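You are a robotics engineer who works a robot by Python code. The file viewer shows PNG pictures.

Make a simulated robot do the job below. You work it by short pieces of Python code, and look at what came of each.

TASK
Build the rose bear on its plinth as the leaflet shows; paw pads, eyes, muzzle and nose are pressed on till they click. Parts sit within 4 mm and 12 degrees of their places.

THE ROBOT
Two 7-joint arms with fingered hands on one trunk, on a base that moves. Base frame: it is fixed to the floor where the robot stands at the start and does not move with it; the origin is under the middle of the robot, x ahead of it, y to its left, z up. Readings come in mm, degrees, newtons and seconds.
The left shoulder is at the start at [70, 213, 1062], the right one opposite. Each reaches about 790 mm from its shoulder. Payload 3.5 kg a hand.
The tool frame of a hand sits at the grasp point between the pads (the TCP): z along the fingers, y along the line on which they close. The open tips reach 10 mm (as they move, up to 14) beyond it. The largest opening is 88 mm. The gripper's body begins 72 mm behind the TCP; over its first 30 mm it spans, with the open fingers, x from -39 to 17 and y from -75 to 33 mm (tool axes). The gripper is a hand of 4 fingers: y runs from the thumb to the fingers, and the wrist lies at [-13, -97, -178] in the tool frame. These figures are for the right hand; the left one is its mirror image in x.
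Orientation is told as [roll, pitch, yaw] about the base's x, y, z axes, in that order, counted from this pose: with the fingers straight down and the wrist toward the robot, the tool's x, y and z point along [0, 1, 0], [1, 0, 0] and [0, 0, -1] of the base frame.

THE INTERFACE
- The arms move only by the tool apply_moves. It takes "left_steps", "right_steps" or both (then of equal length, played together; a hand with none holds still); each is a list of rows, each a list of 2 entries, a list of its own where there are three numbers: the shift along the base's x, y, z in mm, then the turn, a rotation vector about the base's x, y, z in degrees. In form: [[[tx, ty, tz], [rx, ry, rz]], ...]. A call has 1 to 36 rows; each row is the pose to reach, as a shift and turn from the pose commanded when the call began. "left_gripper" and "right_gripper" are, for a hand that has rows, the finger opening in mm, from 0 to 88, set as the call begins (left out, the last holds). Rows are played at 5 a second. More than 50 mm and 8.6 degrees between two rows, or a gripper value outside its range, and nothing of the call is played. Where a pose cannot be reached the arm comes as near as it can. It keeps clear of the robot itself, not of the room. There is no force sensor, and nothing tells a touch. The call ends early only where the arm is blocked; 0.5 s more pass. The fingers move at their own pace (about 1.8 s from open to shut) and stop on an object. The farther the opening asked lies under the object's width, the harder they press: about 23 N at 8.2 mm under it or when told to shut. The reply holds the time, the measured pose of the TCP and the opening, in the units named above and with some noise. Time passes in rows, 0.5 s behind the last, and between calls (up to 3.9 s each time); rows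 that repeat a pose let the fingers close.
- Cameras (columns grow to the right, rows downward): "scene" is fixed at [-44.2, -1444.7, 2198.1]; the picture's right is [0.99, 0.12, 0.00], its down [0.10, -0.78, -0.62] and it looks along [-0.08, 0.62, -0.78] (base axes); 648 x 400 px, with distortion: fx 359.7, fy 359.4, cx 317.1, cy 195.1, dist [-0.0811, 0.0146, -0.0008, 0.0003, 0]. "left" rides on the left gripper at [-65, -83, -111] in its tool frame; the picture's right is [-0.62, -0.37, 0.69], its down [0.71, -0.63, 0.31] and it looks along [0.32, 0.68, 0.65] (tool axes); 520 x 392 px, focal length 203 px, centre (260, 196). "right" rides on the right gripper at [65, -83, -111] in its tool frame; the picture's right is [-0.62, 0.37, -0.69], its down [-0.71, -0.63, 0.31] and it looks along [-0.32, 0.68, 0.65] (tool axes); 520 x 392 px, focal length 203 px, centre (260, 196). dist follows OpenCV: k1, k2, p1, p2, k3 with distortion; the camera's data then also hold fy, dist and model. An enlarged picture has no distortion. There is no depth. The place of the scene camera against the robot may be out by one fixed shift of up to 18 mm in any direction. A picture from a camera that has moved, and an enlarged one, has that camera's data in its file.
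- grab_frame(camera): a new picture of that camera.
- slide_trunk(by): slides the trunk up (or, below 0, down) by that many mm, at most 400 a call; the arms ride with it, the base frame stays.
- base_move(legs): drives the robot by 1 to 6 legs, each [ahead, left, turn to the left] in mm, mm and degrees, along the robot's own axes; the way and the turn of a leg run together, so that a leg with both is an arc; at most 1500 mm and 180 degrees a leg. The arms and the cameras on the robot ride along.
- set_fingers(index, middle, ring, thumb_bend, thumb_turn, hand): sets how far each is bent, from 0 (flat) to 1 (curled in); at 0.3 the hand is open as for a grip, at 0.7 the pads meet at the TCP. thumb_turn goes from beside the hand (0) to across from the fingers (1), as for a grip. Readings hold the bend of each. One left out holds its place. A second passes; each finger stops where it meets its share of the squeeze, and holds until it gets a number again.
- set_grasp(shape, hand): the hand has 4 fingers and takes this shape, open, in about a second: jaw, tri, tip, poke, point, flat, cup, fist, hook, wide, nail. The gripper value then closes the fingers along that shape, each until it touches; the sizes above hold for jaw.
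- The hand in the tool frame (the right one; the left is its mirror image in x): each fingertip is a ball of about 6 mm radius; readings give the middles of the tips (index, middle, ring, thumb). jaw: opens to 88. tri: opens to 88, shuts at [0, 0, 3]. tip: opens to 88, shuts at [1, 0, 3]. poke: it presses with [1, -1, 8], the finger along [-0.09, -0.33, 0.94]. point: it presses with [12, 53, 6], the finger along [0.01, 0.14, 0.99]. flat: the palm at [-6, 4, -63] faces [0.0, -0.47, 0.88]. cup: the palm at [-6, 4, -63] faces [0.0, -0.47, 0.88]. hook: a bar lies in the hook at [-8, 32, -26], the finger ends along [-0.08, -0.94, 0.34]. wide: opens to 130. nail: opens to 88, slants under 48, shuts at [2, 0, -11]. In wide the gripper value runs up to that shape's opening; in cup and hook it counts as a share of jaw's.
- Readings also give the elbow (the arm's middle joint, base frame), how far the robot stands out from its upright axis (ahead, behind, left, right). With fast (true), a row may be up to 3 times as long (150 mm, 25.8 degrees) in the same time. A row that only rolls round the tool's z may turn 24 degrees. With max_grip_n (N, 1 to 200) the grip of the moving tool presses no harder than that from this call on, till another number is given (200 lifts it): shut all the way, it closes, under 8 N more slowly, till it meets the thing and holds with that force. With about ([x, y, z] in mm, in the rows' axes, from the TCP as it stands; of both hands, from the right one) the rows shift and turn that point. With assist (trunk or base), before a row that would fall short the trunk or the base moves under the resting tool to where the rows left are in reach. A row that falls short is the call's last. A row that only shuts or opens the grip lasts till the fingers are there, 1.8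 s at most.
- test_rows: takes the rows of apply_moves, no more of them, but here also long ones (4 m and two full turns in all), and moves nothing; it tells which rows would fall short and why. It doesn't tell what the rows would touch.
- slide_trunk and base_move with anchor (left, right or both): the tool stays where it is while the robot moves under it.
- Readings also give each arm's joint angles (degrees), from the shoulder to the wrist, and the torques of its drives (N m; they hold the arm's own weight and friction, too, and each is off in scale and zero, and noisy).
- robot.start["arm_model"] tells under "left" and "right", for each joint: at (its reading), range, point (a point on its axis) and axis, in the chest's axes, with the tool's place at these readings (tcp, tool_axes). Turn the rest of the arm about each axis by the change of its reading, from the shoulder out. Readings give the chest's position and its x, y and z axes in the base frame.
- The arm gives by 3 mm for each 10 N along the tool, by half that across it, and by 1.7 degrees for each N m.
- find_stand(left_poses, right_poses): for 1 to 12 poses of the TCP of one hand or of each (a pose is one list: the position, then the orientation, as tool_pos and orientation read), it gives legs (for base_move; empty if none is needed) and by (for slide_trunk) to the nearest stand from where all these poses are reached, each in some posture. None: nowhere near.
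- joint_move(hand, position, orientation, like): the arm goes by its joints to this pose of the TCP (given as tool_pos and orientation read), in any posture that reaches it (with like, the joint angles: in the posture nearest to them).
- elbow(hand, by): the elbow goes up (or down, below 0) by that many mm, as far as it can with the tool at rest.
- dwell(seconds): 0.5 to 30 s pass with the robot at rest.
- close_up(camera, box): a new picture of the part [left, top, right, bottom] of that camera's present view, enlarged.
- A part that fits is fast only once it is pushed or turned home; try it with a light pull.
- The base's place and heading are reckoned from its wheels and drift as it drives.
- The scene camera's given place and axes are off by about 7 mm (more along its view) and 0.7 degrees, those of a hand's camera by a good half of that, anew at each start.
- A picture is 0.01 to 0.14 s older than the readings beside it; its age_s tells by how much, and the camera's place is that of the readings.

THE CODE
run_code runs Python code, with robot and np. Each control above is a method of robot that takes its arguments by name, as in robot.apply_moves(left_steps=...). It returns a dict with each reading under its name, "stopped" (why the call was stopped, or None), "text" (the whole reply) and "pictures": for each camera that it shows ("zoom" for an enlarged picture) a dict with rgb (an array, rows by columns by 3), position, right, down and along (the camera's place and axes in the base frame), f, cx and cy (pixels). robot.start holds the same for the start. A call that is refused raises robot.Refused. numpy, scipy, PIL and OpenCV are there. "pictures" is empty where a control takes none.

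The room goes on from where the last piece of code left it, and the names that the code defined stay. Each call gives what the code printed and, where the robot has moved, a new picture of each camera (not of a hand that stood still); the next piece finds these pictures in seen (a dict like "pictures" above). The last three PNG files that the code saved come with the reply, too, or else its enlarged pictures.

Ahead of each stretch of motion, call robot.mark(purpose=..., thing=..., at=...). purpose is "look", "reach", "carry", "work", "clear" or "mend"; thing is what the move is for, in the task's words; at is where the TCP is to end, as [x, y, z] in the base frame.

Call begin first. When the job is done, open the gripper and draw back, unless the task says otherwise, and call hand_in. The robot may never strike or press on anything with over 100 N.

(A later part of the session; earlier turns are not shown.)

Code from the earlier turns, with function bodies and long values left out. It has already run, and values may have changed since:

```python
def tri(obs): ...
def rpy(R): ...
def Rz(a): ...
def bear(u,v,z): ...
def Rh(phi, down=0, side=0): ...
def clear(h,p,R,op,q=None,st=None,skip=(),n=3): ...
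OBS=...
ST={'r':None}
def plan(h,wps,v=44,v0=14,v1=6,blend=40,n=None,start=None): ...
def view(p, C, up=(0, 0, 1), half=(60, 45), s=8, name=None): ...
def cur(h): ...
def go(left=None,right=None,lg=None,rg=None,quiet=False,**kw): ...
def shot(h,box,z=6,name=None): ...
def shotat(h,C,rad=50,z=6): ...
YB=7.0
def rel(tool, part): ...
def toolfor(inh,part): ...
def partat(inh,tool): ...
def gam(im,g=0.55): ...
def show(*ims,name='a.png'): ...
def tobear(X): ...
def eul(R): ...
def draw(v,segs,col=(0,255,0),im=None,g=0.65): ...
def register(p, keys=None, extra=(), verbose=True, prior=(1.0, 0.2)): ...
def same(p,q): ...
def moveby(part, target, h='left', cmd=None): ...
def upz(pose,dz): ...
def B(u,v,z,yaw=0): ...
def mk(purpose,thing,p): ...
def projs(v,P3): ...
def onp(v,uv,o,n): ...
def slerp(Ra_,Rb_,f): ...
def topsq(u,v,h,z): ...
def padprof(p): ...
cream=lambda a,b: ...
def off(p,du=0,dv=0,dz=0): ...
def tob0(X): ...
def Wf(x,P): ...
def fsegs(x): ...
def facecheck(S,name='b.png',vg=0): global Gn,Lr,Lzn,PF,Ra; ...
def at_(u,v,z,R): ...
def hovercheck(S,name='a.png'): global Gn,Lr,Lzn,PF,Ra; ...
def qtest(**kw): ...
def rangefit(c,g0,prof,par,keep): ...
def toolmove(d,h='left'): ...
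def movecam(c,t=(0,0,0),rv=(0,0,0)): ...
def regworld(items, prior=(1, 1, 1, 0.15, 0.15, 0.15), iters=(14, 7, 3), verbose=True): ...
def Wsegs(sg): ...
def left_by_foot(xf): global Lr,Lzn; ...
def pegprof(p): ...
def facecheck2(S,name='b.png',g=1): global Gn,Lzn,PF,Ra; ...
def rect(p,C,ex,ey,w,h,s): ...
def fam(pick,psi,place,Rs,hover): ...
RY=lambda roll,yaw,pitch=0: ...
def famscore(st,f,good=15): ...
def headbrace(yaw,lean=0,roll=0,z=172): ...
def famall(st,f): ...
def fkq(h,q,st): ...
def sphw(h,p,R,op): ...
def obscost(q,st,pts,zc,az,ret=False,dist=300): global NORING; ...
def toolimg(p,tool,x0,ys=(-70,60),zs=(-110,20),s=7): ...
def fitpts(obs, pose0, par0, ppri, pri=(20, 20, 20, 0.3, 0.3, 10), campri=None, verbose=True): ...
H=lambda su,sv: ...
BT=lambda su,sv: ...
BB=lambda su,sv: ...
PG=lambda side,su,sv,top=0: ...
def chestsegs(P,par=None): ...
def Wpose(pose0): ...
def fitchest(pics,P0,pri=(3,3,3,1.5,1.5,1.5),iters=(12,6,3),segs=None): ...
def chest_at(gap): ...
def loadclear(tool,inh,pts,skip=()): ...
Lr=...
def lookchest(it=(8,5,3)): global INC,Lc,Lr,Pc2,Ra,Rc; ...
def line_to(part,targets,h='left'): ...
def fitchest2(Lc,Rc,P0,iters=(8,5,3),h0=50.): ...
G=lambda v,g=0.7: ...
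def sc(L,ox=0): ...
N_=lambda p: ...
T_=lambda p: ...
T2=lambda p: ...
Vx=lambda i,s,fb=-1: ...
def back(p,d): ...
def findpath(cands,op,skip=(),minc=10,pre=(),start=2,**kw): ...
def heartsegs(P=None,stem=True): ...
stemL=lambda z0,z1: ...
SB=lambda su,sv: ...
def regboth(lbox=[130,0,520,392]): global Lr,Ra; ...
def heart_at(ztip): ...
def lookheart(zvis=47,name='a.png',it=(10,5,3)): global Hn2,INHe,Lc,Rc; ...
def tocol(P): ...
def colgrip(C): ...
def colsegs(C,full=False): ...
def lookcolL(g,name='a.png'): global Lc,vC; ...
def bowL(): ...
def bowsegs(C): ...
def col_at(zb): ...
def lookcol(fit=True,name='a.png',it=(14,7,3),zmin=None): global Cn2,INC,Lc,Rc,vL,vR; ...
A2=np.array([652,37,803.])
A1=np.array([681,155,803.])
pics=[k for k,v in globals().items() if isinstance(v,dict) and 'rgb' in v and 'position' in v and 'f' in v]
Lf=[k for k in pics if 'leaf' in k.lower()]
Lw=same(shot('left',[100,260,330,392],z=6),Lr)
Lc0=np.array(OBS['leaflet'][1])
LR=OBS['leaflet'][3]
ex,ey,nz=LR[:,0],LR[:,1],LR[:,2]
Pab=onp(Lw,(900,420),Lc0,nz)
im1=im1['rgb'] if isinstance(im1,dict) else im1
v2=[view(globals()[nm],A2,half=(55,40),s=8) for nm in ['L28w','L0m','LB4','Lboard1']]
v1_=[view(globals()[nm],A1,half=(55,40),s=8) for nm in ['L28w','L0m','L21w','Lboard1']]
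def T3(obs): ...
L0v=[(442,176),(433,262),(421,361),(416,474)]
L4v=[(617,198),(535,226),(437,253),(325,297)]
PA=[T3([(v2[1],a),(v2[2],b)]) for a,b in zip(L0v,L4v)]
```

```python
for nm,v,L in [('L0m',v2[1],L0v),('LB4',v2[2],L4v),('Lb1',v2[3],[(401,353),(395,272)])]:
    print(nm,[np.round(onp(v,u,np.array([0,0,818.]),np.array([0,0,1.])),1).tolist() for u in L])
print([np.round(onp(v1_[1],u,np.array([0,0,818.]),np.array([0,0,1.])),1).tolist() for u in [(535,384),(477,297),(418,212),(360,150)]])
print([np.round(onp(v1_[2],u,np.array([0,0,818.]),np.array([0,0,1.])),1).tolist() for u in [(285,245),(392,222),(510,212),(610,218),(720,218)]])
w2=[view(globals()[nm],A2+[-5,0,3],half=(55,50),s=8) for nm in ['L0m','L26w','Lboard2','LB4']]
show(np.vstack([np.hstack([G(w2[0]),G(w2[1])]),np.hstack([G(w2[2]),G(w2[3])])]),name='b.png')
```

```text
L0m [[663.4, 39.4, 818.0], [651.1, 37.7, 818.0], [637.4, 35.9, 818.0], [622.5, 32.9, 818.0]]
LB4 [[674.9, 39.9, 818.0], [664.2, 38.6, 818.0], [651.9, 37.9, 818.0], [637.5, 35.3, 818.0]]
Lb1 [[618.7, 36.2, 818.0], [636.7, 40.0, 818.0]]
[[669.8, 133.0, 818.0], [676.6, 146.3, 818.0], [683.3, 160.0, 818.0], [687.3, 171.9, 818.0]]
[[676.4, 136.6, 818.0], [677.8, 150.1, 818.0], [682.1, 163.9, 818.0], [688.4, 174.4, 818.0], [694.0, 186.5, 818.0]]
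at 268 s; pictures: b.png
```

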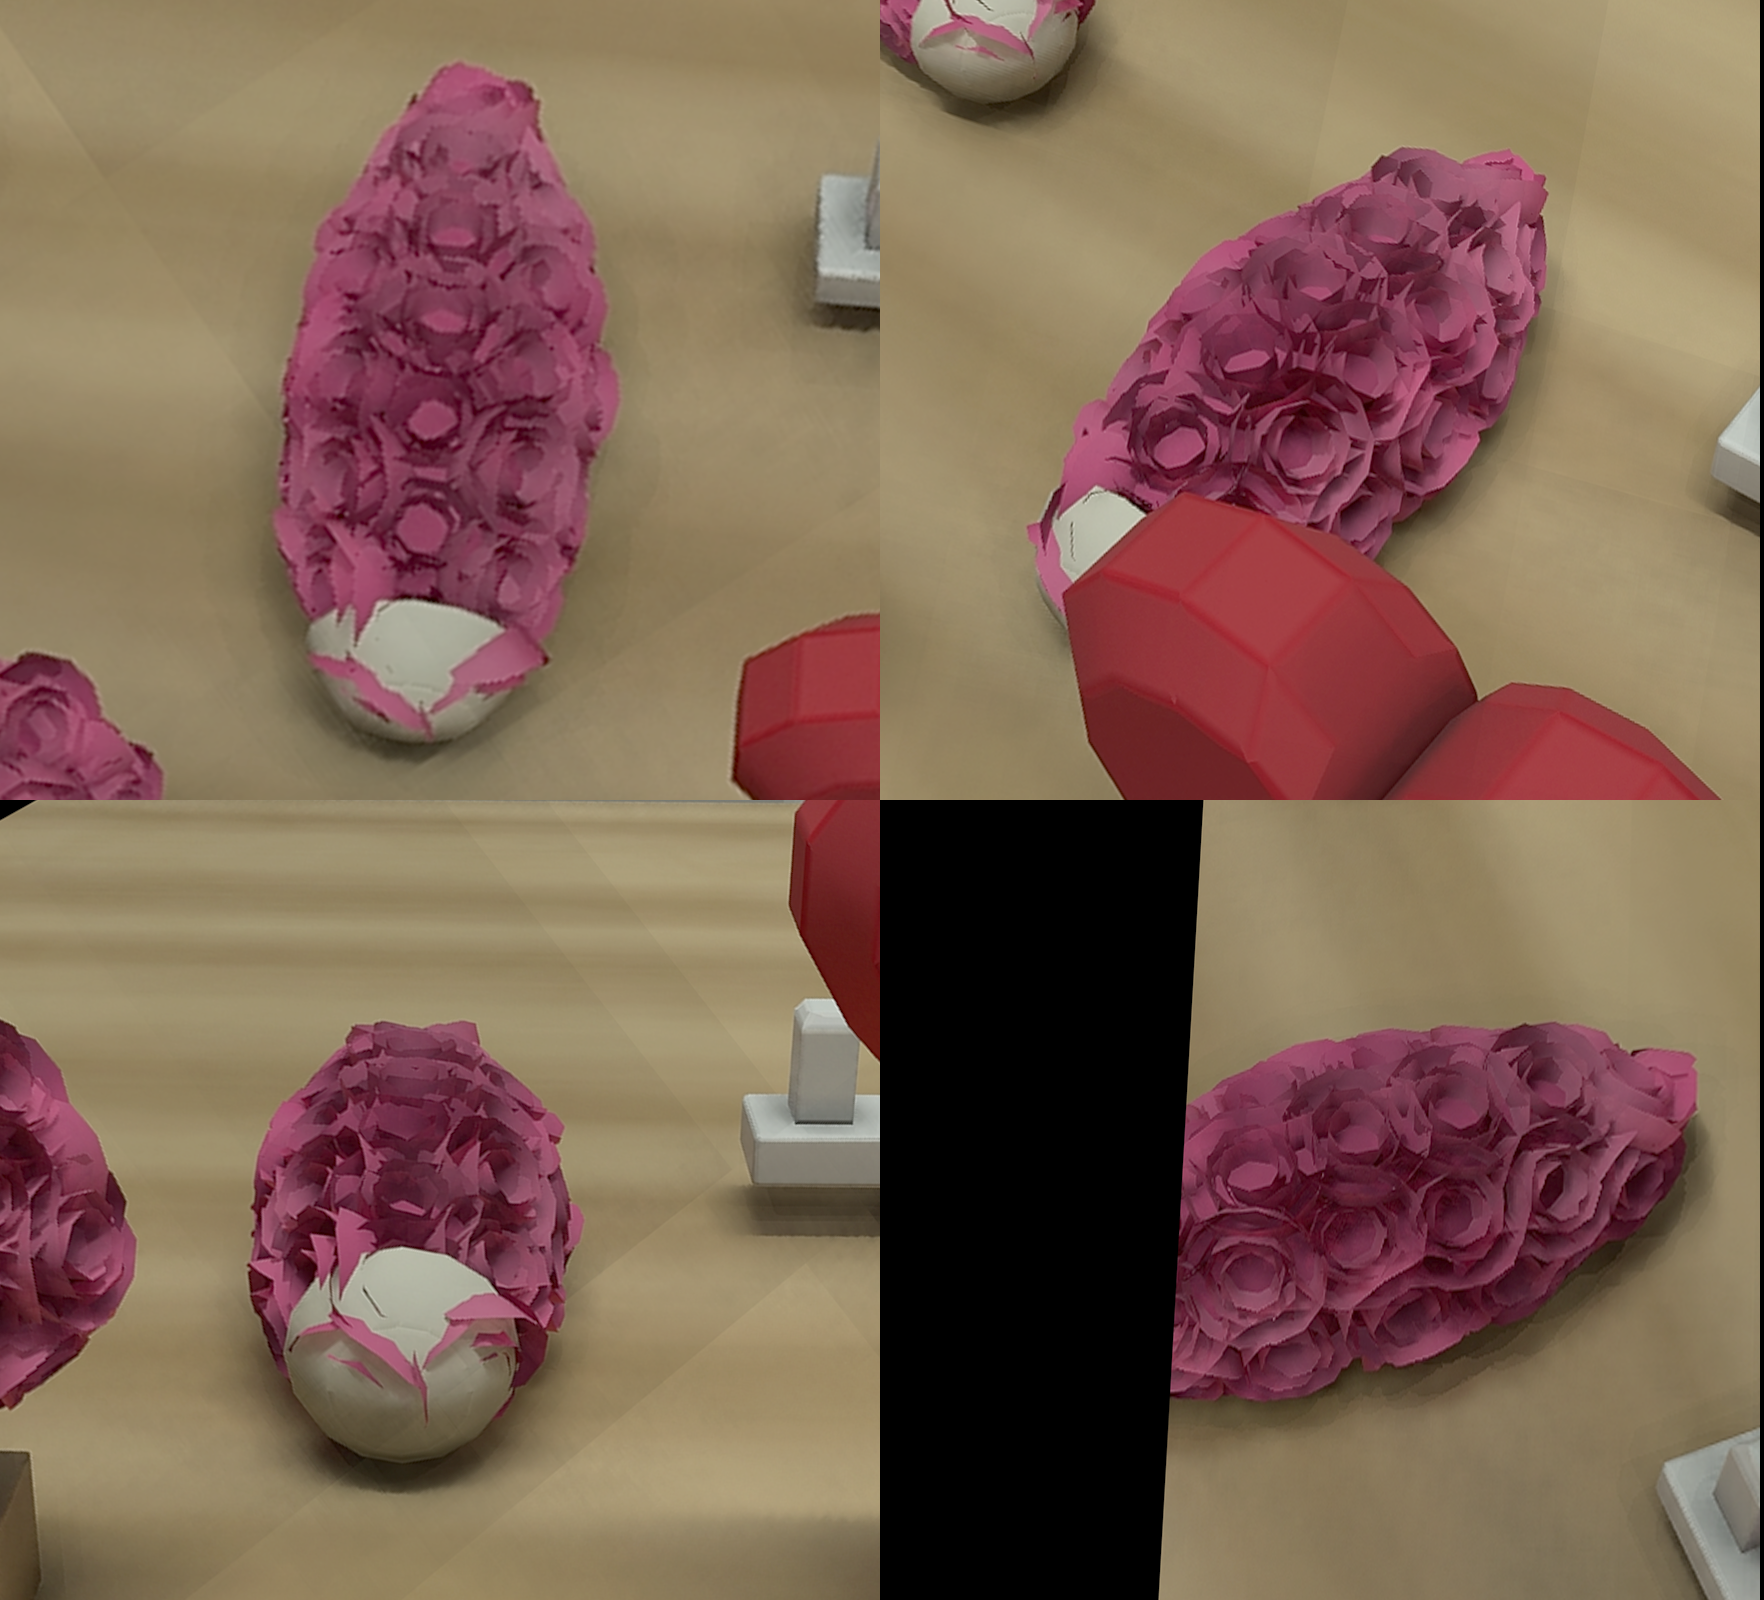

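```python
ARM2=(np.array([664.3,39.1,803.3]),Rz(7.5)); ARM1=(np.array([687.7,172.2,803.3]),Rz(65.5))
RlocA=B(0,0,0)[1].T@Rh(90,70)
def armgrip(A,u=-21): return (A[0]+A[1]@np.array([u-0.9,0,2.5]),A[1]@RlocA)
OBS['collar']=('box',bear(-12,0,115.3),(31.5,19.8,3.9),YB); OBS['bow']=('box',bear(-50,0,112.6),(6,30,11),YB)
for k,A in (('arm2',ARM2),('arm1',ARM1)): OBS[k]=('ell',A[0]+A[1]@np.array([-13.5,0,0]),(47,19,17),np.degrees(np.arctan2(A[1][1,0],A[1][0,0])))
gA=armgrip(ARM2); print(gA[0],rpy(gA[1]),clear('left',*gA,56,skip=('arm2',),n=4))
c0=off(cur('left'),0,0,-1.2); preA=back(gA,50)
cands=[[back(c0,48),(np.array([635,-480,zz]),slerp(c0[1],gA[1],0.4)),(np.array([625,-250,zz-10]),slerp(c0[1],gA[1],0.8)),back(gA,105),preA] for zz in (965,985)]
p_=findpath(cands,54,skip=('collar',),minc=3,pre=[c0,c0],start=3)
print([clear('left',*p,54,n=1)[0] for p in p_])
```

```text
[642.59  36.24 805.8 ] [ 20.    0.  -82.5] [(9.5, 'board', 0), (15.0, 'table', 0), (16.6, 'ear2', 22), (23.8, 'ear1', 27)]
0 25 (12.0, 'bow', 0) [(4.9, 'bow', 19), (4.9, 'bow', 19), (5.4, 'bow', 0)] (True, 'test: every row is in reach')
[(2.6, 'collar', 18), (2.6, 'collar', 18), (3.3, 'collar', 18), (12.0, 'bow', 0), (22.0, 'post', 6), (15.1, 'post', 6), (46.1, 'bow', 0), (69.0, 'pegL', 0), (90.5, 'pegL', 0), (122.4, 'pegL', 0), (115.5, 'head', 18), (91.3, 'head', 18), (76.0, 'head', 18), (72.4, 'head', 18), (67.5, 'head', 0), (65.8, 'head', 0), (75.5, 'head', 0), (89.4, 'crown', 0), (82.6, 'crown', 0), (86.1, 'ear2', 18), (54.5, 'ear2', 18), (35.6, 'ear2', 18), (25.7, 'ear2', 18), (24.3, 'ear2', 19), (23.4, 'ear2', 19)]
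at 268 s; pictures: scene
```

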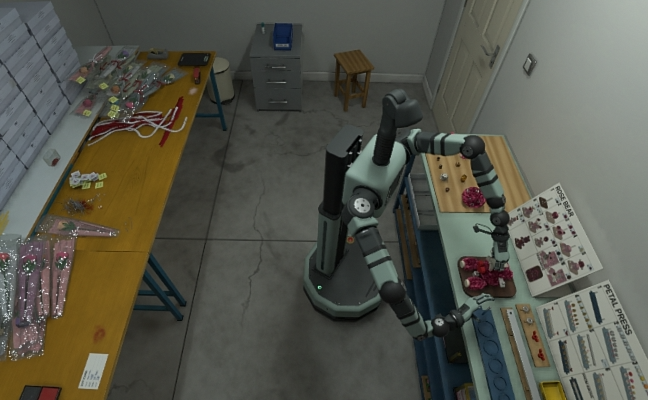

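```python
mk('carry','collar',c0[0]); go(left=[c0])
mk('reach','arm',gA[0]); go(left=p_[1:],lg=54)
Ra=register(shot('right',[100,40,290,392],z=4))
vH=view(same(shotat('right',bear(-15,0,115),100),Ra),bear(-15,0,112),half=(85,50),s=6)
LA=shot('left',[130,40,520,392],z=5)
vA=view(LA,ARM2[0]+[-15,0,0],half=(55,42),s=8)
def armsegs(A):
    L=[((u,0,14.7),(u,0,15.7)) for u in (-41.7,-26.6,-12.35,0,11)]+[((-60,0,0),(33,0,0))]
    return [(A[0]+A[1]@np.array(a,float),A[0]+A[1]@np.array(b,float)) for a,b in L]
show(draw(vH,colsegs(col_at(111.35),True)+bowsegs(col_at(111.35))+Wsegs(topsq(0,-73.5,3.93,91.5))+Wsegs(topsq(0,73.5,3.93,91.5))),draw(vA,armsegs(ARM2)))
show(gam(LA['rgb']),name='b.png')
```

```text
t 268.4 left [ 626.38 -689.68  915.6 ] [13.5, -0.9, -84.1] err [1.05 0.92 1.71] [-0.14 -0.1  -0.15] open 34.5 q [123, -4, 17, 80, -9, -9, -51] chest 1139.9
t 275.3 left [627.34  36.53 851.6 ] [19.9, 0.3, -83.0] err [ 1.71  2.52 -1.18] [ 0.28  0.14 -0.24] open 53.2 q [142, 82, -34, 44, -46, -63, -106] chest 1143.1
reg right 319 d [-1.08  1.43 -0.11  0.03  0.03  0.1 ] rms 0.05 true-cmd [-0.89  1.09 -0.12] [-0.1   0.22  0.01]
at 275 s; pictures: scene, left, a.png, b.png
```

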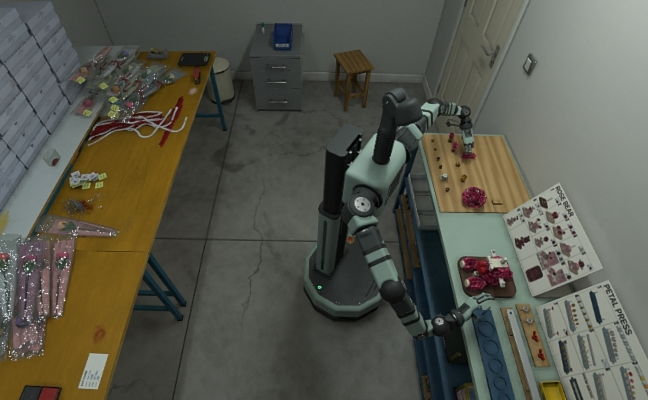

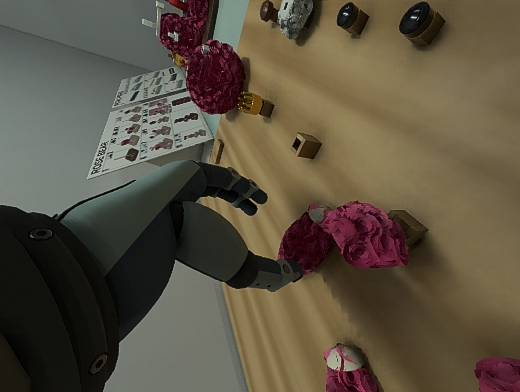

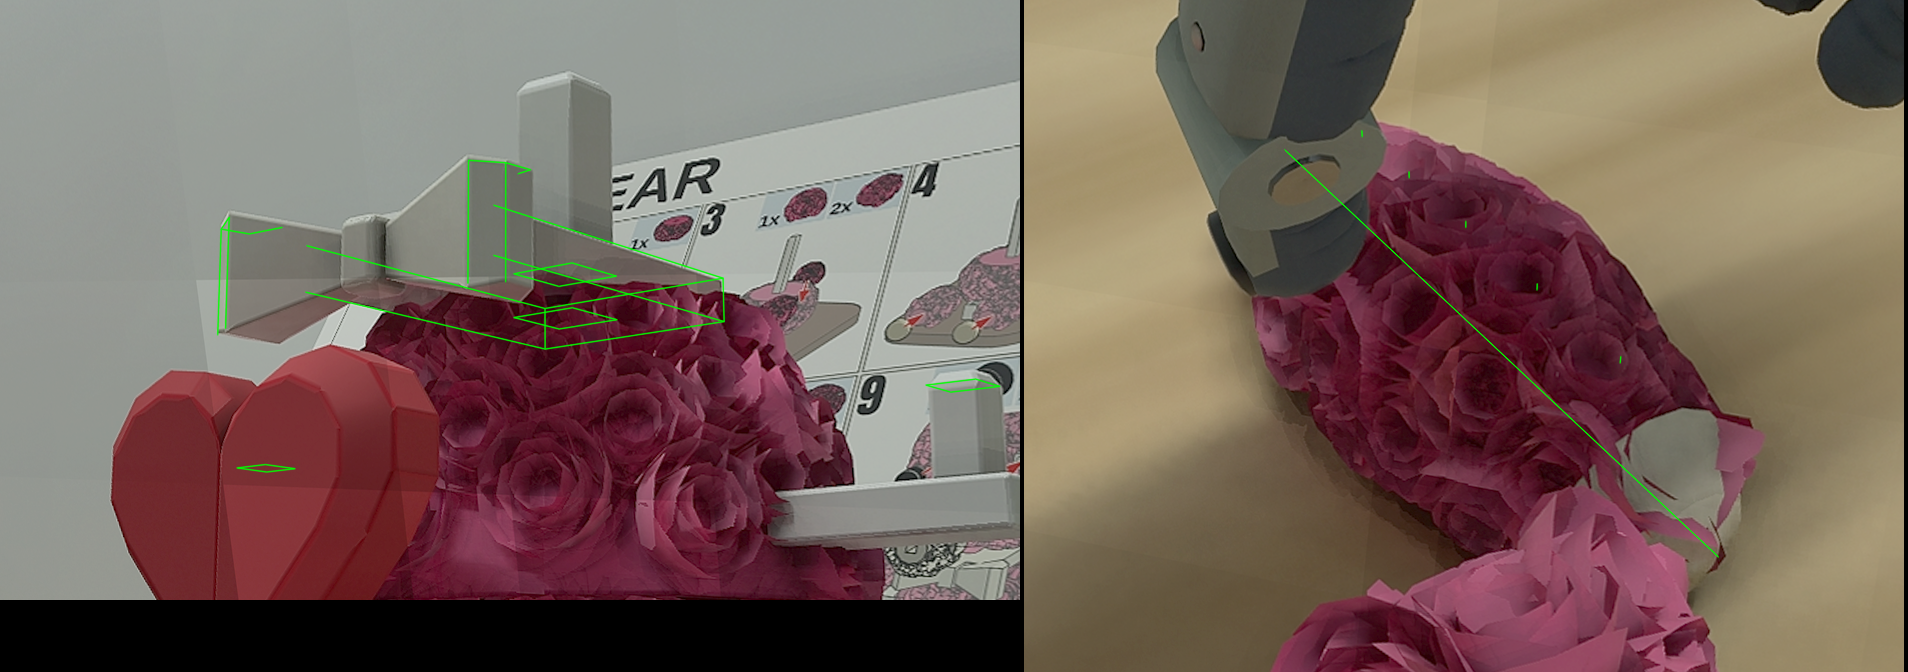

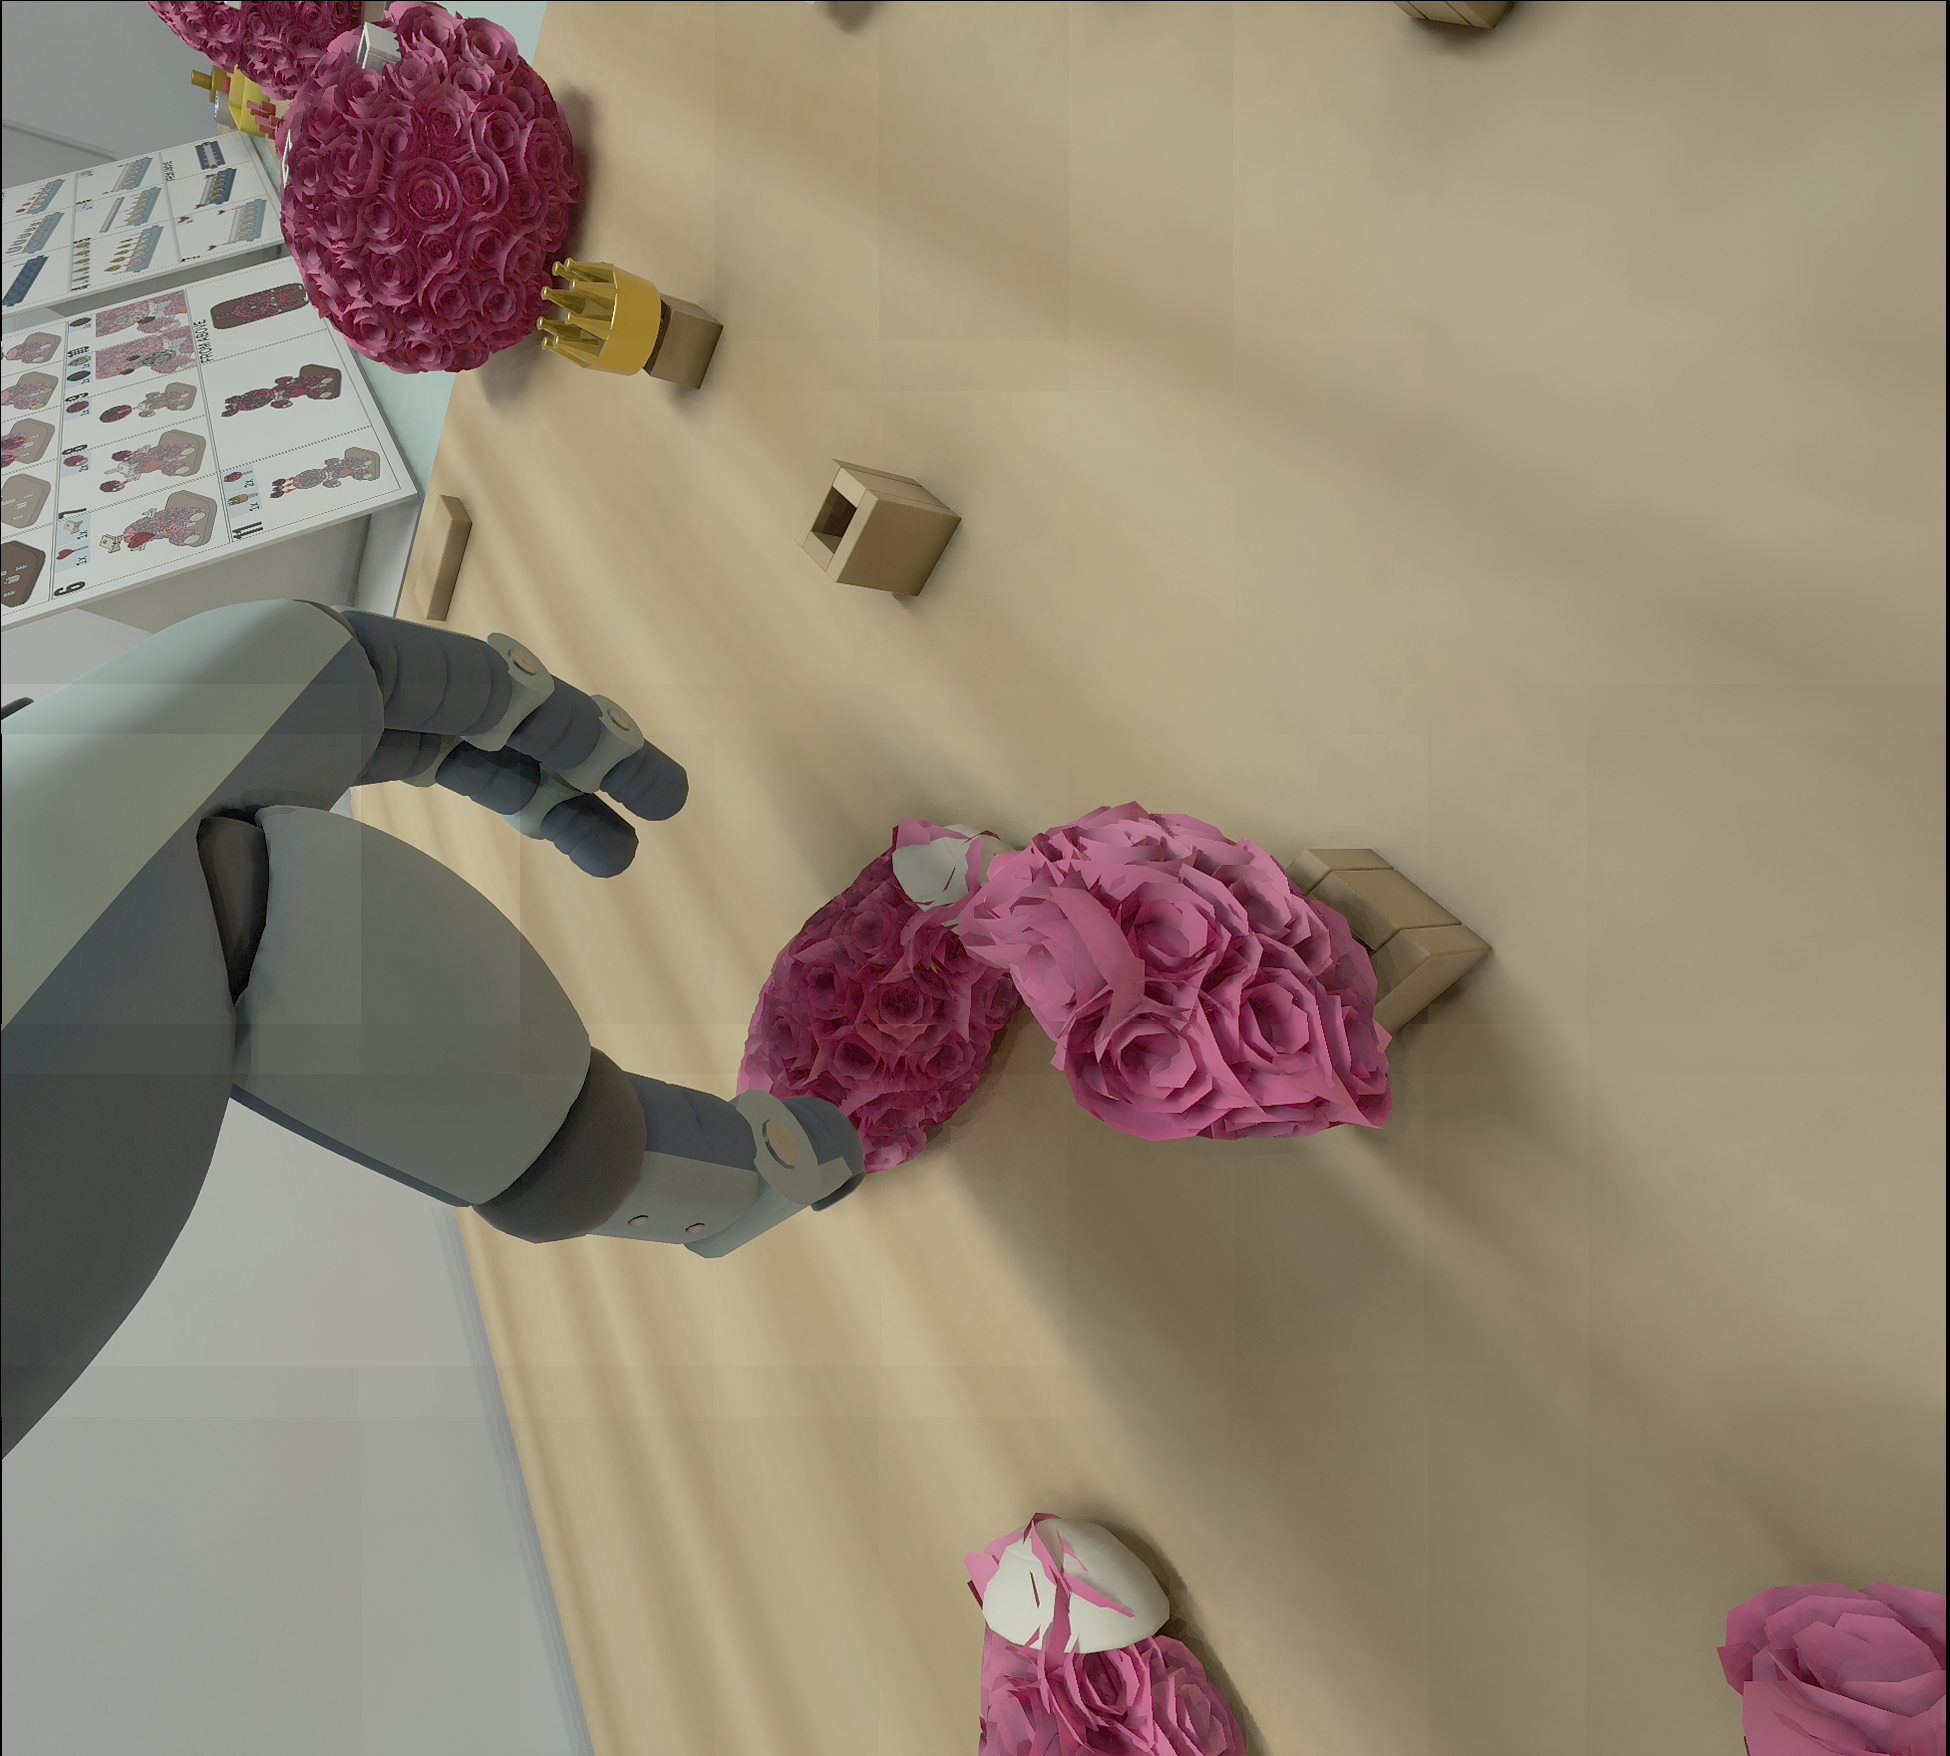

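```python
LAfull=shot('left',[130,0,520,392],z=6)
M0=np.array([[-41.7,-.6,14.7],[-26.6,0,14.7],[-12.35,.4,14.7],[0,0,14.7],[11,0,13.5],[-63.9,-2.6,2],[-56.6,2.6,9],[-52,-16,5]])
def fA(i): return lambda p:(p[3*i],p[3*i+1],p[3*i+2])
ob=[(w2[0],1.0,[(fA(0),(422,526)),(fA(1),(432,417)),(fA(2),(444,320)),(fA(3),(454,235)),(fA(5),(431,737)),(fA(7),(549,659))]),
    (w2[1],1.0,[(fA(0),(1182-880,446)),(fA(1),(1245-880,358)),(fA(2),(1316-880,290)),(fA(6),(1073-880,538))]),
    (v2[3],1.0,[(fA(0),(401,353)),(fA(1),(392,270)),(fA(5),(418,578)),(fA(6),(367,458)),(fA(7),(540,477))]),
    (w2[2],1.0,[(fA(5),(427,1421-800)),(fA(6),(373,1303-800)),(fA(7),(535,1319-800))]),
    (w2[3],1.0,[(fA(1),(1245-880,1175-800)),(fA(2),(1358-880,1135-800)),(fA(3),(1460-880,1108-800)),(fA(4),(1545-880,1080-800))]),
    (vA,1.5,[(fA(0),(1602-1024,357)),(fA(1),(1530-1024,283)),(fA(5),(1717-1024,566)),(fA(6),(1668-1024,481)),(fA(7),(1766-1024,431))])]
r=fitpts(ob,ARM2,M0.ravel(),np.tile([2,2,2],8),pri=(.01,.01,.01,.01,.01,.01),campri=[2,2,2,2,0.5,3])
print(r[1].reshape(-1,3))
vv=view(LAfull,ARM2[0]+[-40,0,5],half=(30,25),s=16); show(G(vv))
```

```text
pose [664.3  39.1 803.3] [-0.  -0.   7.5] sd [0.01 0.01 0.01 0.01 0.01 0.01]
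par [-39.93  -0.61  12.89 -27.29   0.2   16.33 -13.01   0.43  15.97   0.37   0.54  14.53  11.83   0.91  14.27 -59.3   -3.11  -4.17 -55.49   2.51   8.91 -51.63
 -16.08   4.29] sd [0.46 0.5  0.7  0.46 0.5  0.69 0.48 0.51 0.72 0.5  0.51 0.77 0.7  1.04 1.75 0.5  0.5  0.77 0.47 0.51 0.7  0.49 0.5  0.74] cam [ 0.8  0.3 -0.1  0.5 -3.6 -0.4  1.5 -3.8  0.9 -3.7 -4.8  3.  -0.3  0.5 -0.  -1.3 -0.6  0.8]
res max 5.7 rms 1.97
[[-39.93  -0.61  12.89]
 [-27.29   0.2   16.33]
 [-13.01   0.43  15.97]
 [  0.37   0.54  14.53]
 [ 11.83   0.91  14.27]
 [-59.3   -3.11  -4.17]
 [-55.49   2.51   8.91]
 [-51.63 -16.08   4.29]]
at 275 s; pictures: a.png
```

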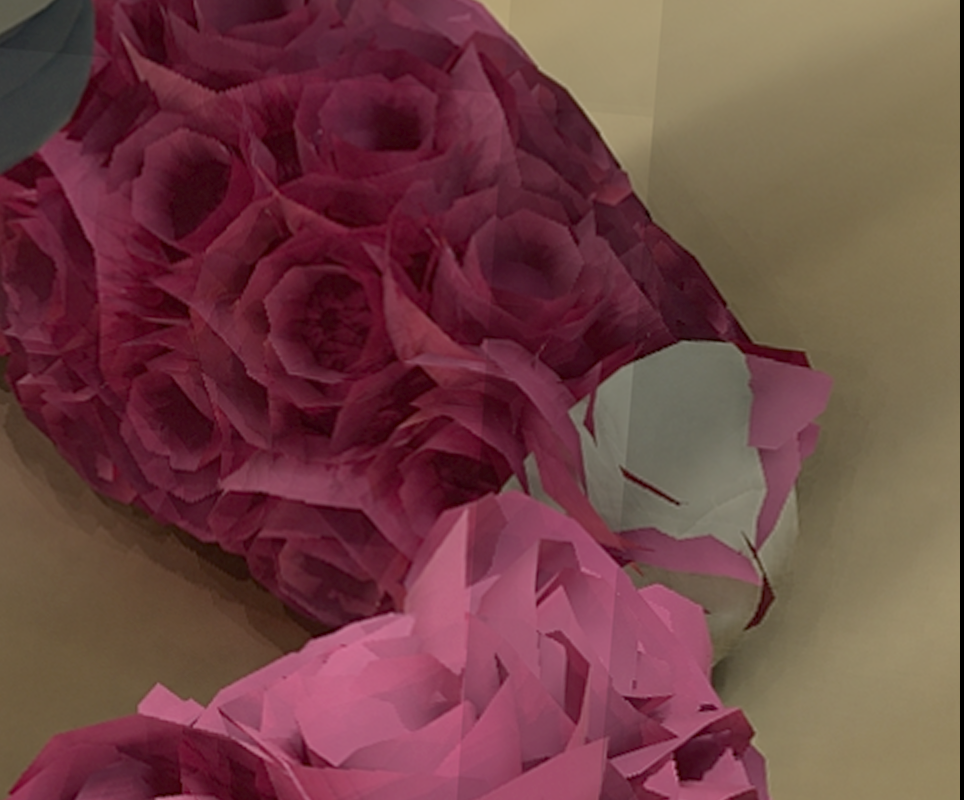

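```python
AM=r[1].reshape(-1,3).copy()
Apic=(ARM2[0]+np.array([1.3,0.8,-0.4]),Rz(7.8)); gt=armgrip(Apic)
tgt=moveby(LAfull['tool'],gt); print(tgt[0],rpy(tgt[1]))
rows=plan('left',[tgt],v=20,v0=10,v1=5)
mk('reach','arm',tgt[0]); go(left=rows)
Lc=shotat('left',Apic[0]-[25,0,0],55); vA=view(Lc,Apic[0]-[25,0,0],half=(55,45),s=9)
print(rel(Lc['tool'],Apic)[0], rel(gt,Apic)[0])
def armsegs(A):
    L=[(m-[0,0,.5],m+[0,0,.5]) for m in AM]+[(m-[0,.5,0],m+[0,.5,0]) for m in AM]
    return [(A[0]+A[1]@np.array(a,float),A[0]+A[1]@np.array(b,float)) for a,b in L]
show(draw(vA,armsegs(Apic)))
```

```text
[642.37  35.08 806.24] [ 20.12  -0.29 -82.06]
t 276.9 left [644.35  35.71 805.7 ] [20.2, -0.3, -82.5] err [ 1.98  0.63 -0.54] [-0.   -0.08 -0.18] open 53.2 q [83, 85, 43, 41, -6, -67, -139] chest 1143.1
[19.87 -1.01 10.47] [19.72 -0.    9.84]
at 277 s; pictures: scene, left, a.png
```

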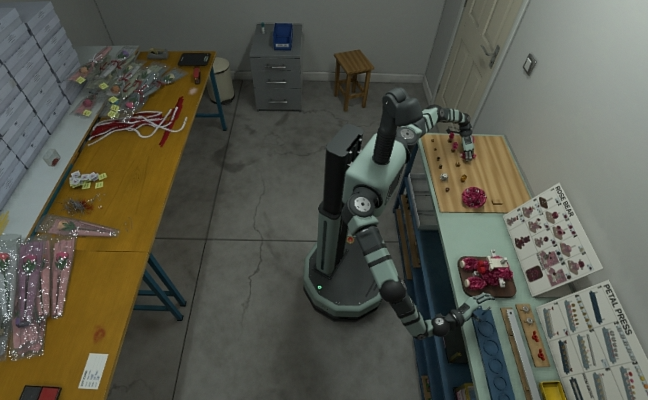

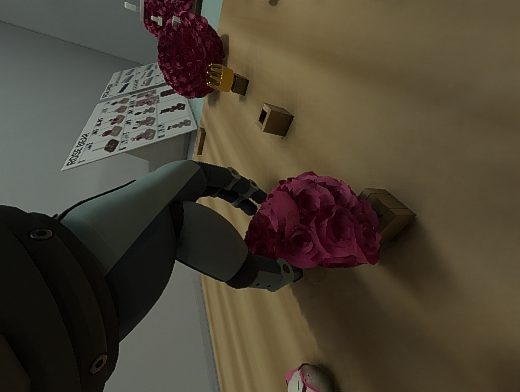

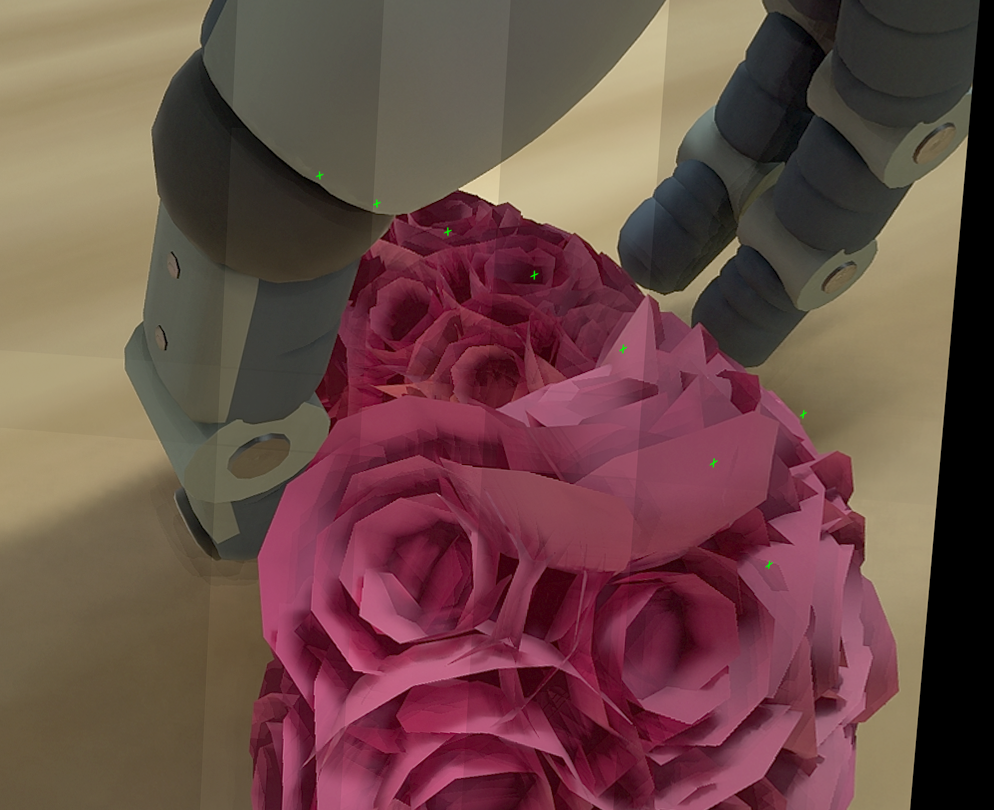

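```python
t=off(cur('left'),0,0.8,-0.5); mk('reach','arm',t[0]); go(left=[t]*5,lg=0,max_grip_n=12); print(ST['r']['left_fingertips'])
Lc=shotat('left',Apic[0]-[25,0,0],30); INA=rel(Lc['tool'],Apic); print(INA[0])
ft=np.array(ST['r']['left_fingertips']); ymid=(ft[:2,1].mean()+ft[3,1])/2; INA=(np.array([INA[0][0],ymid,INA[0][2]]),INA[1])
OBS.pop('arm2')
def arm_at(sv,zb): return B(0,sv*73.5,zb+15)
sphA=[(u,0,0,rr_) for u,rr_ in ((-48,14),(-30,18),(-13,19),(5,18),(22,12))]
c0=cur('left'); tE=toolfor(INA,arm_at(-1,135))
cands=[[upz(back(c0,15),50),(np.array([640,-260,zz]),slerp(c0[1],tE[1],0.4)),(bear(-25,40,200),tE[1]),upz(tE,40),tE] for zz in (945,965)]
p_=findpath(cands,36,minc=8,start=3)
print([loadclear(p,INA,sphA) for p in p_]); print([clear('left',*p,36,n=1)[0][:2] for p in p_])
```

```text
t 279.1 left [643.75  35.6  806.2 ] [20.3, -0.3, -82.6] err [ 1.45 -0.27  0.46] [ 0.01 -0.18 -0.28] open 33.1 q [82, 85, 44, 41, -6, -67, -139] chest 1143.1
[[-8.0, 20.0, 2.5], [7.4, 21.2, 3.1], [21.5, -5.1, -53.3], [-0.7, -24.7, 1.7]]
[20.36 -0.87 10.85]
0 25 (34.3, 'bow', 18) [(17.2, 'board', 0), (26.9, 'ear2', 21), (37.1, 'ear2', 19)] (True, 'test: every row is in reach')
[(5.8, 'board'), (20.4, 'ear2'), (23.0, 'ear2'), (52.4, 'ear2'), (64.4, 'hholder'), (65.4, 'crown'), (59.8, 'crown'), (69.8, 'crown'), (55.9, 'head'), (48.1, 'head'), (52.1, 'head'), (66.6, 'head'), (90.2, 'head'), (120.2, 'head'), (114.4, 'pad1'), (103.1, 'pad1'), (93.3, 'pad1'), (80.1, 'pegL'), (49.5, 'post'), (24.7, 'post'), (23.9, 'post'), (48.3, 'post'), (48.6, 'bow'), (39.0, 'bow'), (34.8, 'bow')]
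[(17.2, 'board'), (26.9, 'ear2'), (37.1, 'ear2'), (53.1, 'ear2'), (80.4, 'hholder'), (67.5, 'crown'), (70.6, 'crown'), (68.2, 'head'), (55.0, 'head'), (55.1, 'head'), (64.3, 'head'), (72.5, 'head'), (91.7, 'head'), (118.8, 'head'), (124.0, 'pad1'), (111.6, 'pegL'), (92.4, 'pegL'), (73.9, 'post'), (45.7, 'post'), (38.7, 'post'), (35.9, 'post'), (45.6, 'post'), (44.9, 'post'), (39.7, 'bow'), (34.3, 'bow')]
at 279 s; pictures: scene, left, 3297_zoom.png, 3298_zoom.png
```

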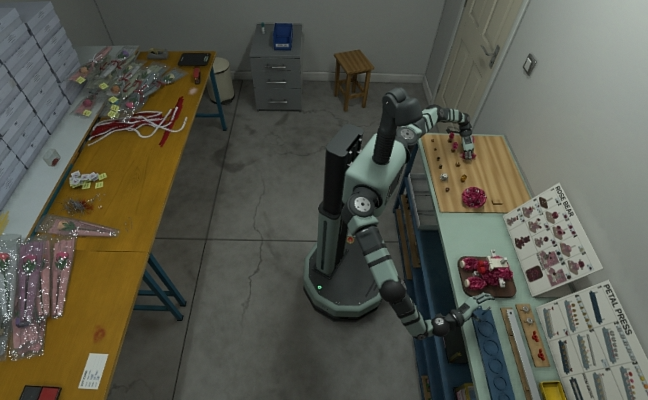

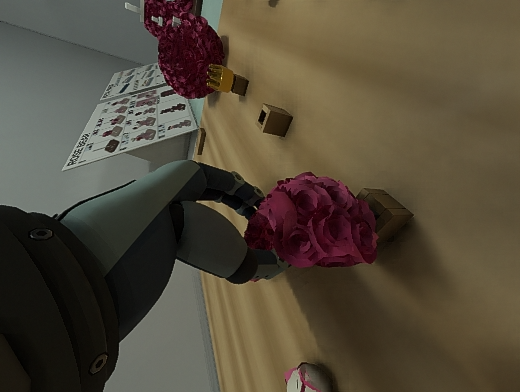

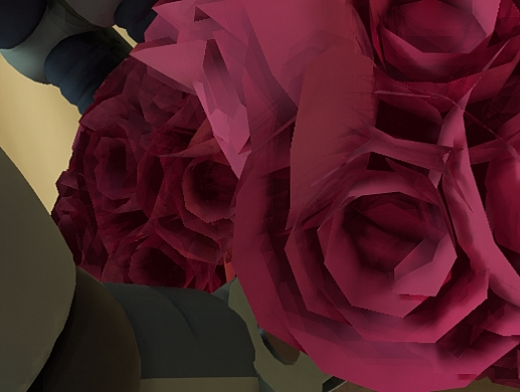

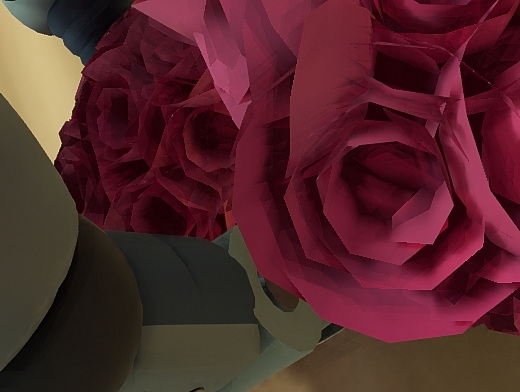

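```python
tE=toolfor(INA,arm_at(-1,165))
cands=[[upz(back(c0,15),50),(np.array([640,-260,945]),slerp(c0[1],tE[1],0.4)),(bear(-25,40,203),tE[1]),(bear(-23,-45,200),tE[1]),tE]]
p_=findpath(cands,36,minc=8,start=3); print(min(loadclear(p,INA,sphA) for p in p_[1:]))
mk('carry','arm',p_[-1][0]); go(left=p_)
regboth(); g=partat(INA,Lr['tool']); print(tobear(g[0]),eul(g[1]))
Lc=same(shotat('left',g[0]-g[1][:,0]*25,55),Lr); Rc=same(shotat('right',g[0]-g[1][:,0]*15,60),Ra)
vL=view(Lc,g[0]-g[1][:,0]*28,half=(45,45),s=10); vR=view(Rc,g[0]-g[1][:,0]*18,half=(50,45),s=10)
def holesegs(A,hz_=-15,s=4.4,u=0): 
    P=[A[0]+A[1]@np.array([u+a*s,b*s,hz_]) for a,b in ((1,1),(1,-1),(-1,-1),(-1,1))]
    return [(P[i],P[(i+1)%4]) for i in range(4)]
show(draw(vL,armsegs(g)),draw(vR,armsegs(g)+holesegs(g)))
```

```text
0 24 (39.7, 'post', 18) [(17.3, 'board', 0), (27.0, 'ear2', 21), (37.2, 'ear2', 19)] (True, 'test: every row is in reach')
(20.4, 'ear2')
t 284.7 left [ 638.51 -761.73  979.3 ] [20.2, -0.3, -85.0] err [ 0.17 -0.65 -0.32] [0.05 0.07 0.09] open 31.8 q [124, -15, 16, 63, -6, -19, -43] chest 1138.8
reg right 318 d [-0.41  0.45 -0.07  0.05  0.    0.03] rms 0.05 true-cmd [-1.43 -0.87 -0.74] [0.   0.17 0.02]
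reg left 150 d [-0.14  1.65 -0.24  0.05  0.1   0.04] rms 0.08 true-cmd [-0.08  1.3  -0.15] [0.09 0.18 0.14]
[  0.03 -72.13 179.79] [0.11 0.17 0.14]
at 285 s; pictures: scene, left, a.png
```

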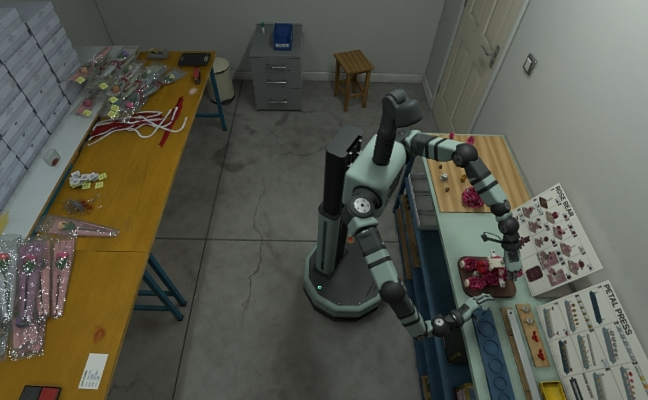

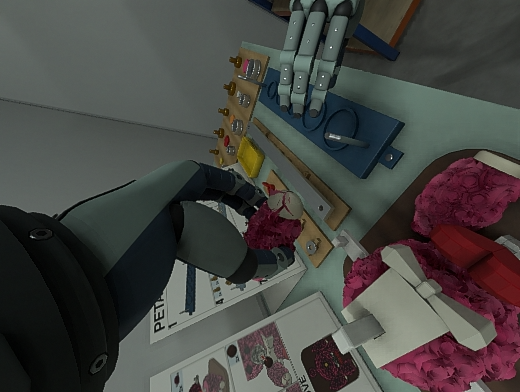

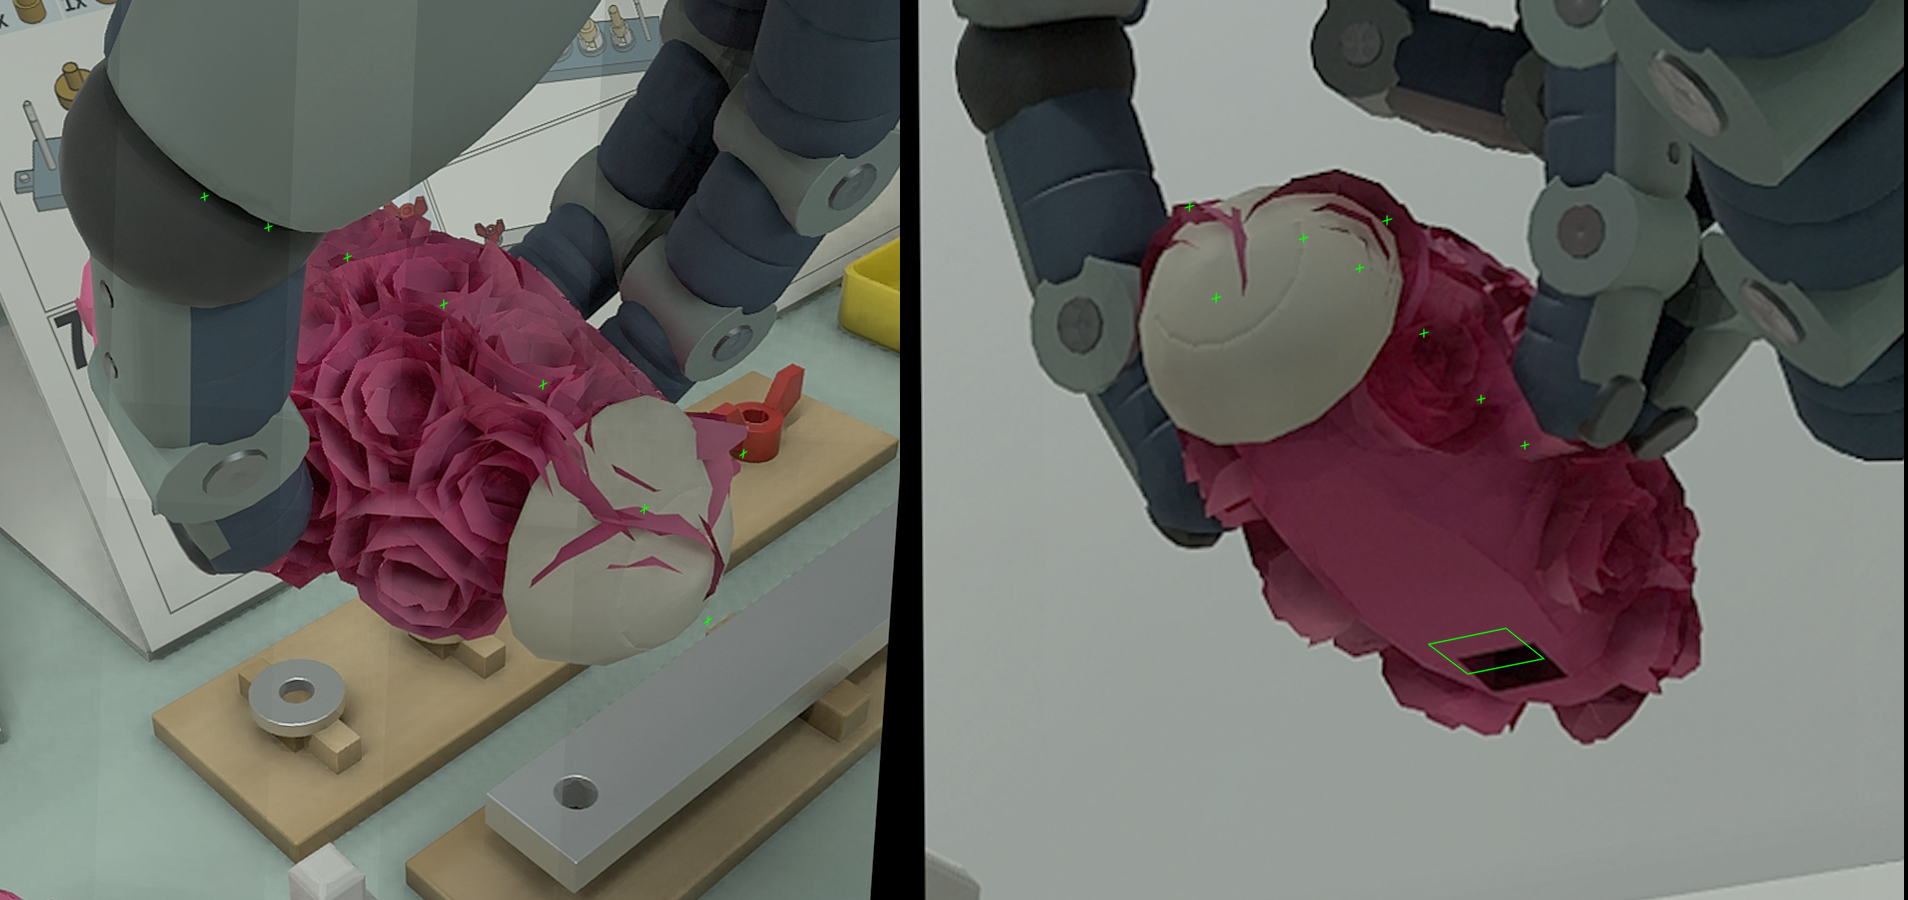

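```python
Ph=g[0]+g[1]@np.array([2,0,-15.]); vRh=view(Rc,Ph,half=(14,10),s=32)
Pp=bear(0,-73.5,87); Lp=same(shotat('left',Pp,25),Lr); Rp=same(shotat('right',Pp,25),Ra)
vLp=view(Lp,Pp,half=(16,16),s=25); vRp=view(Rp,Pp,half=(16,16),s=25)
def pegsegs(u,v,yaw=0):
    p,R=B(u,v,0,yaw); s=3.93
    L=[((a*s,b*s,77.2),(a*s,b*s,91.3)) for a in(1,-1) for b in (1,-1)]+[((s,s,91.3),(s,-s,91.3)),((s,-s,91.3),(-s,-s,91.3)),((-s,-s,91.3),(-s,s,91.3)),((-s,s,91.3),(s,s,91.3))]
    return [(p+R@np.array(a),p+R@np.array(b)) for a,b in L]
show(G(vRh),name='a.png'); show(draw(vLp,pegsegs(0,-73.5)),draw(vRp,pegsegs(0,-73.5)),name='b.png')
```

```text
at 285 s; pictures: a.png, b.png
```

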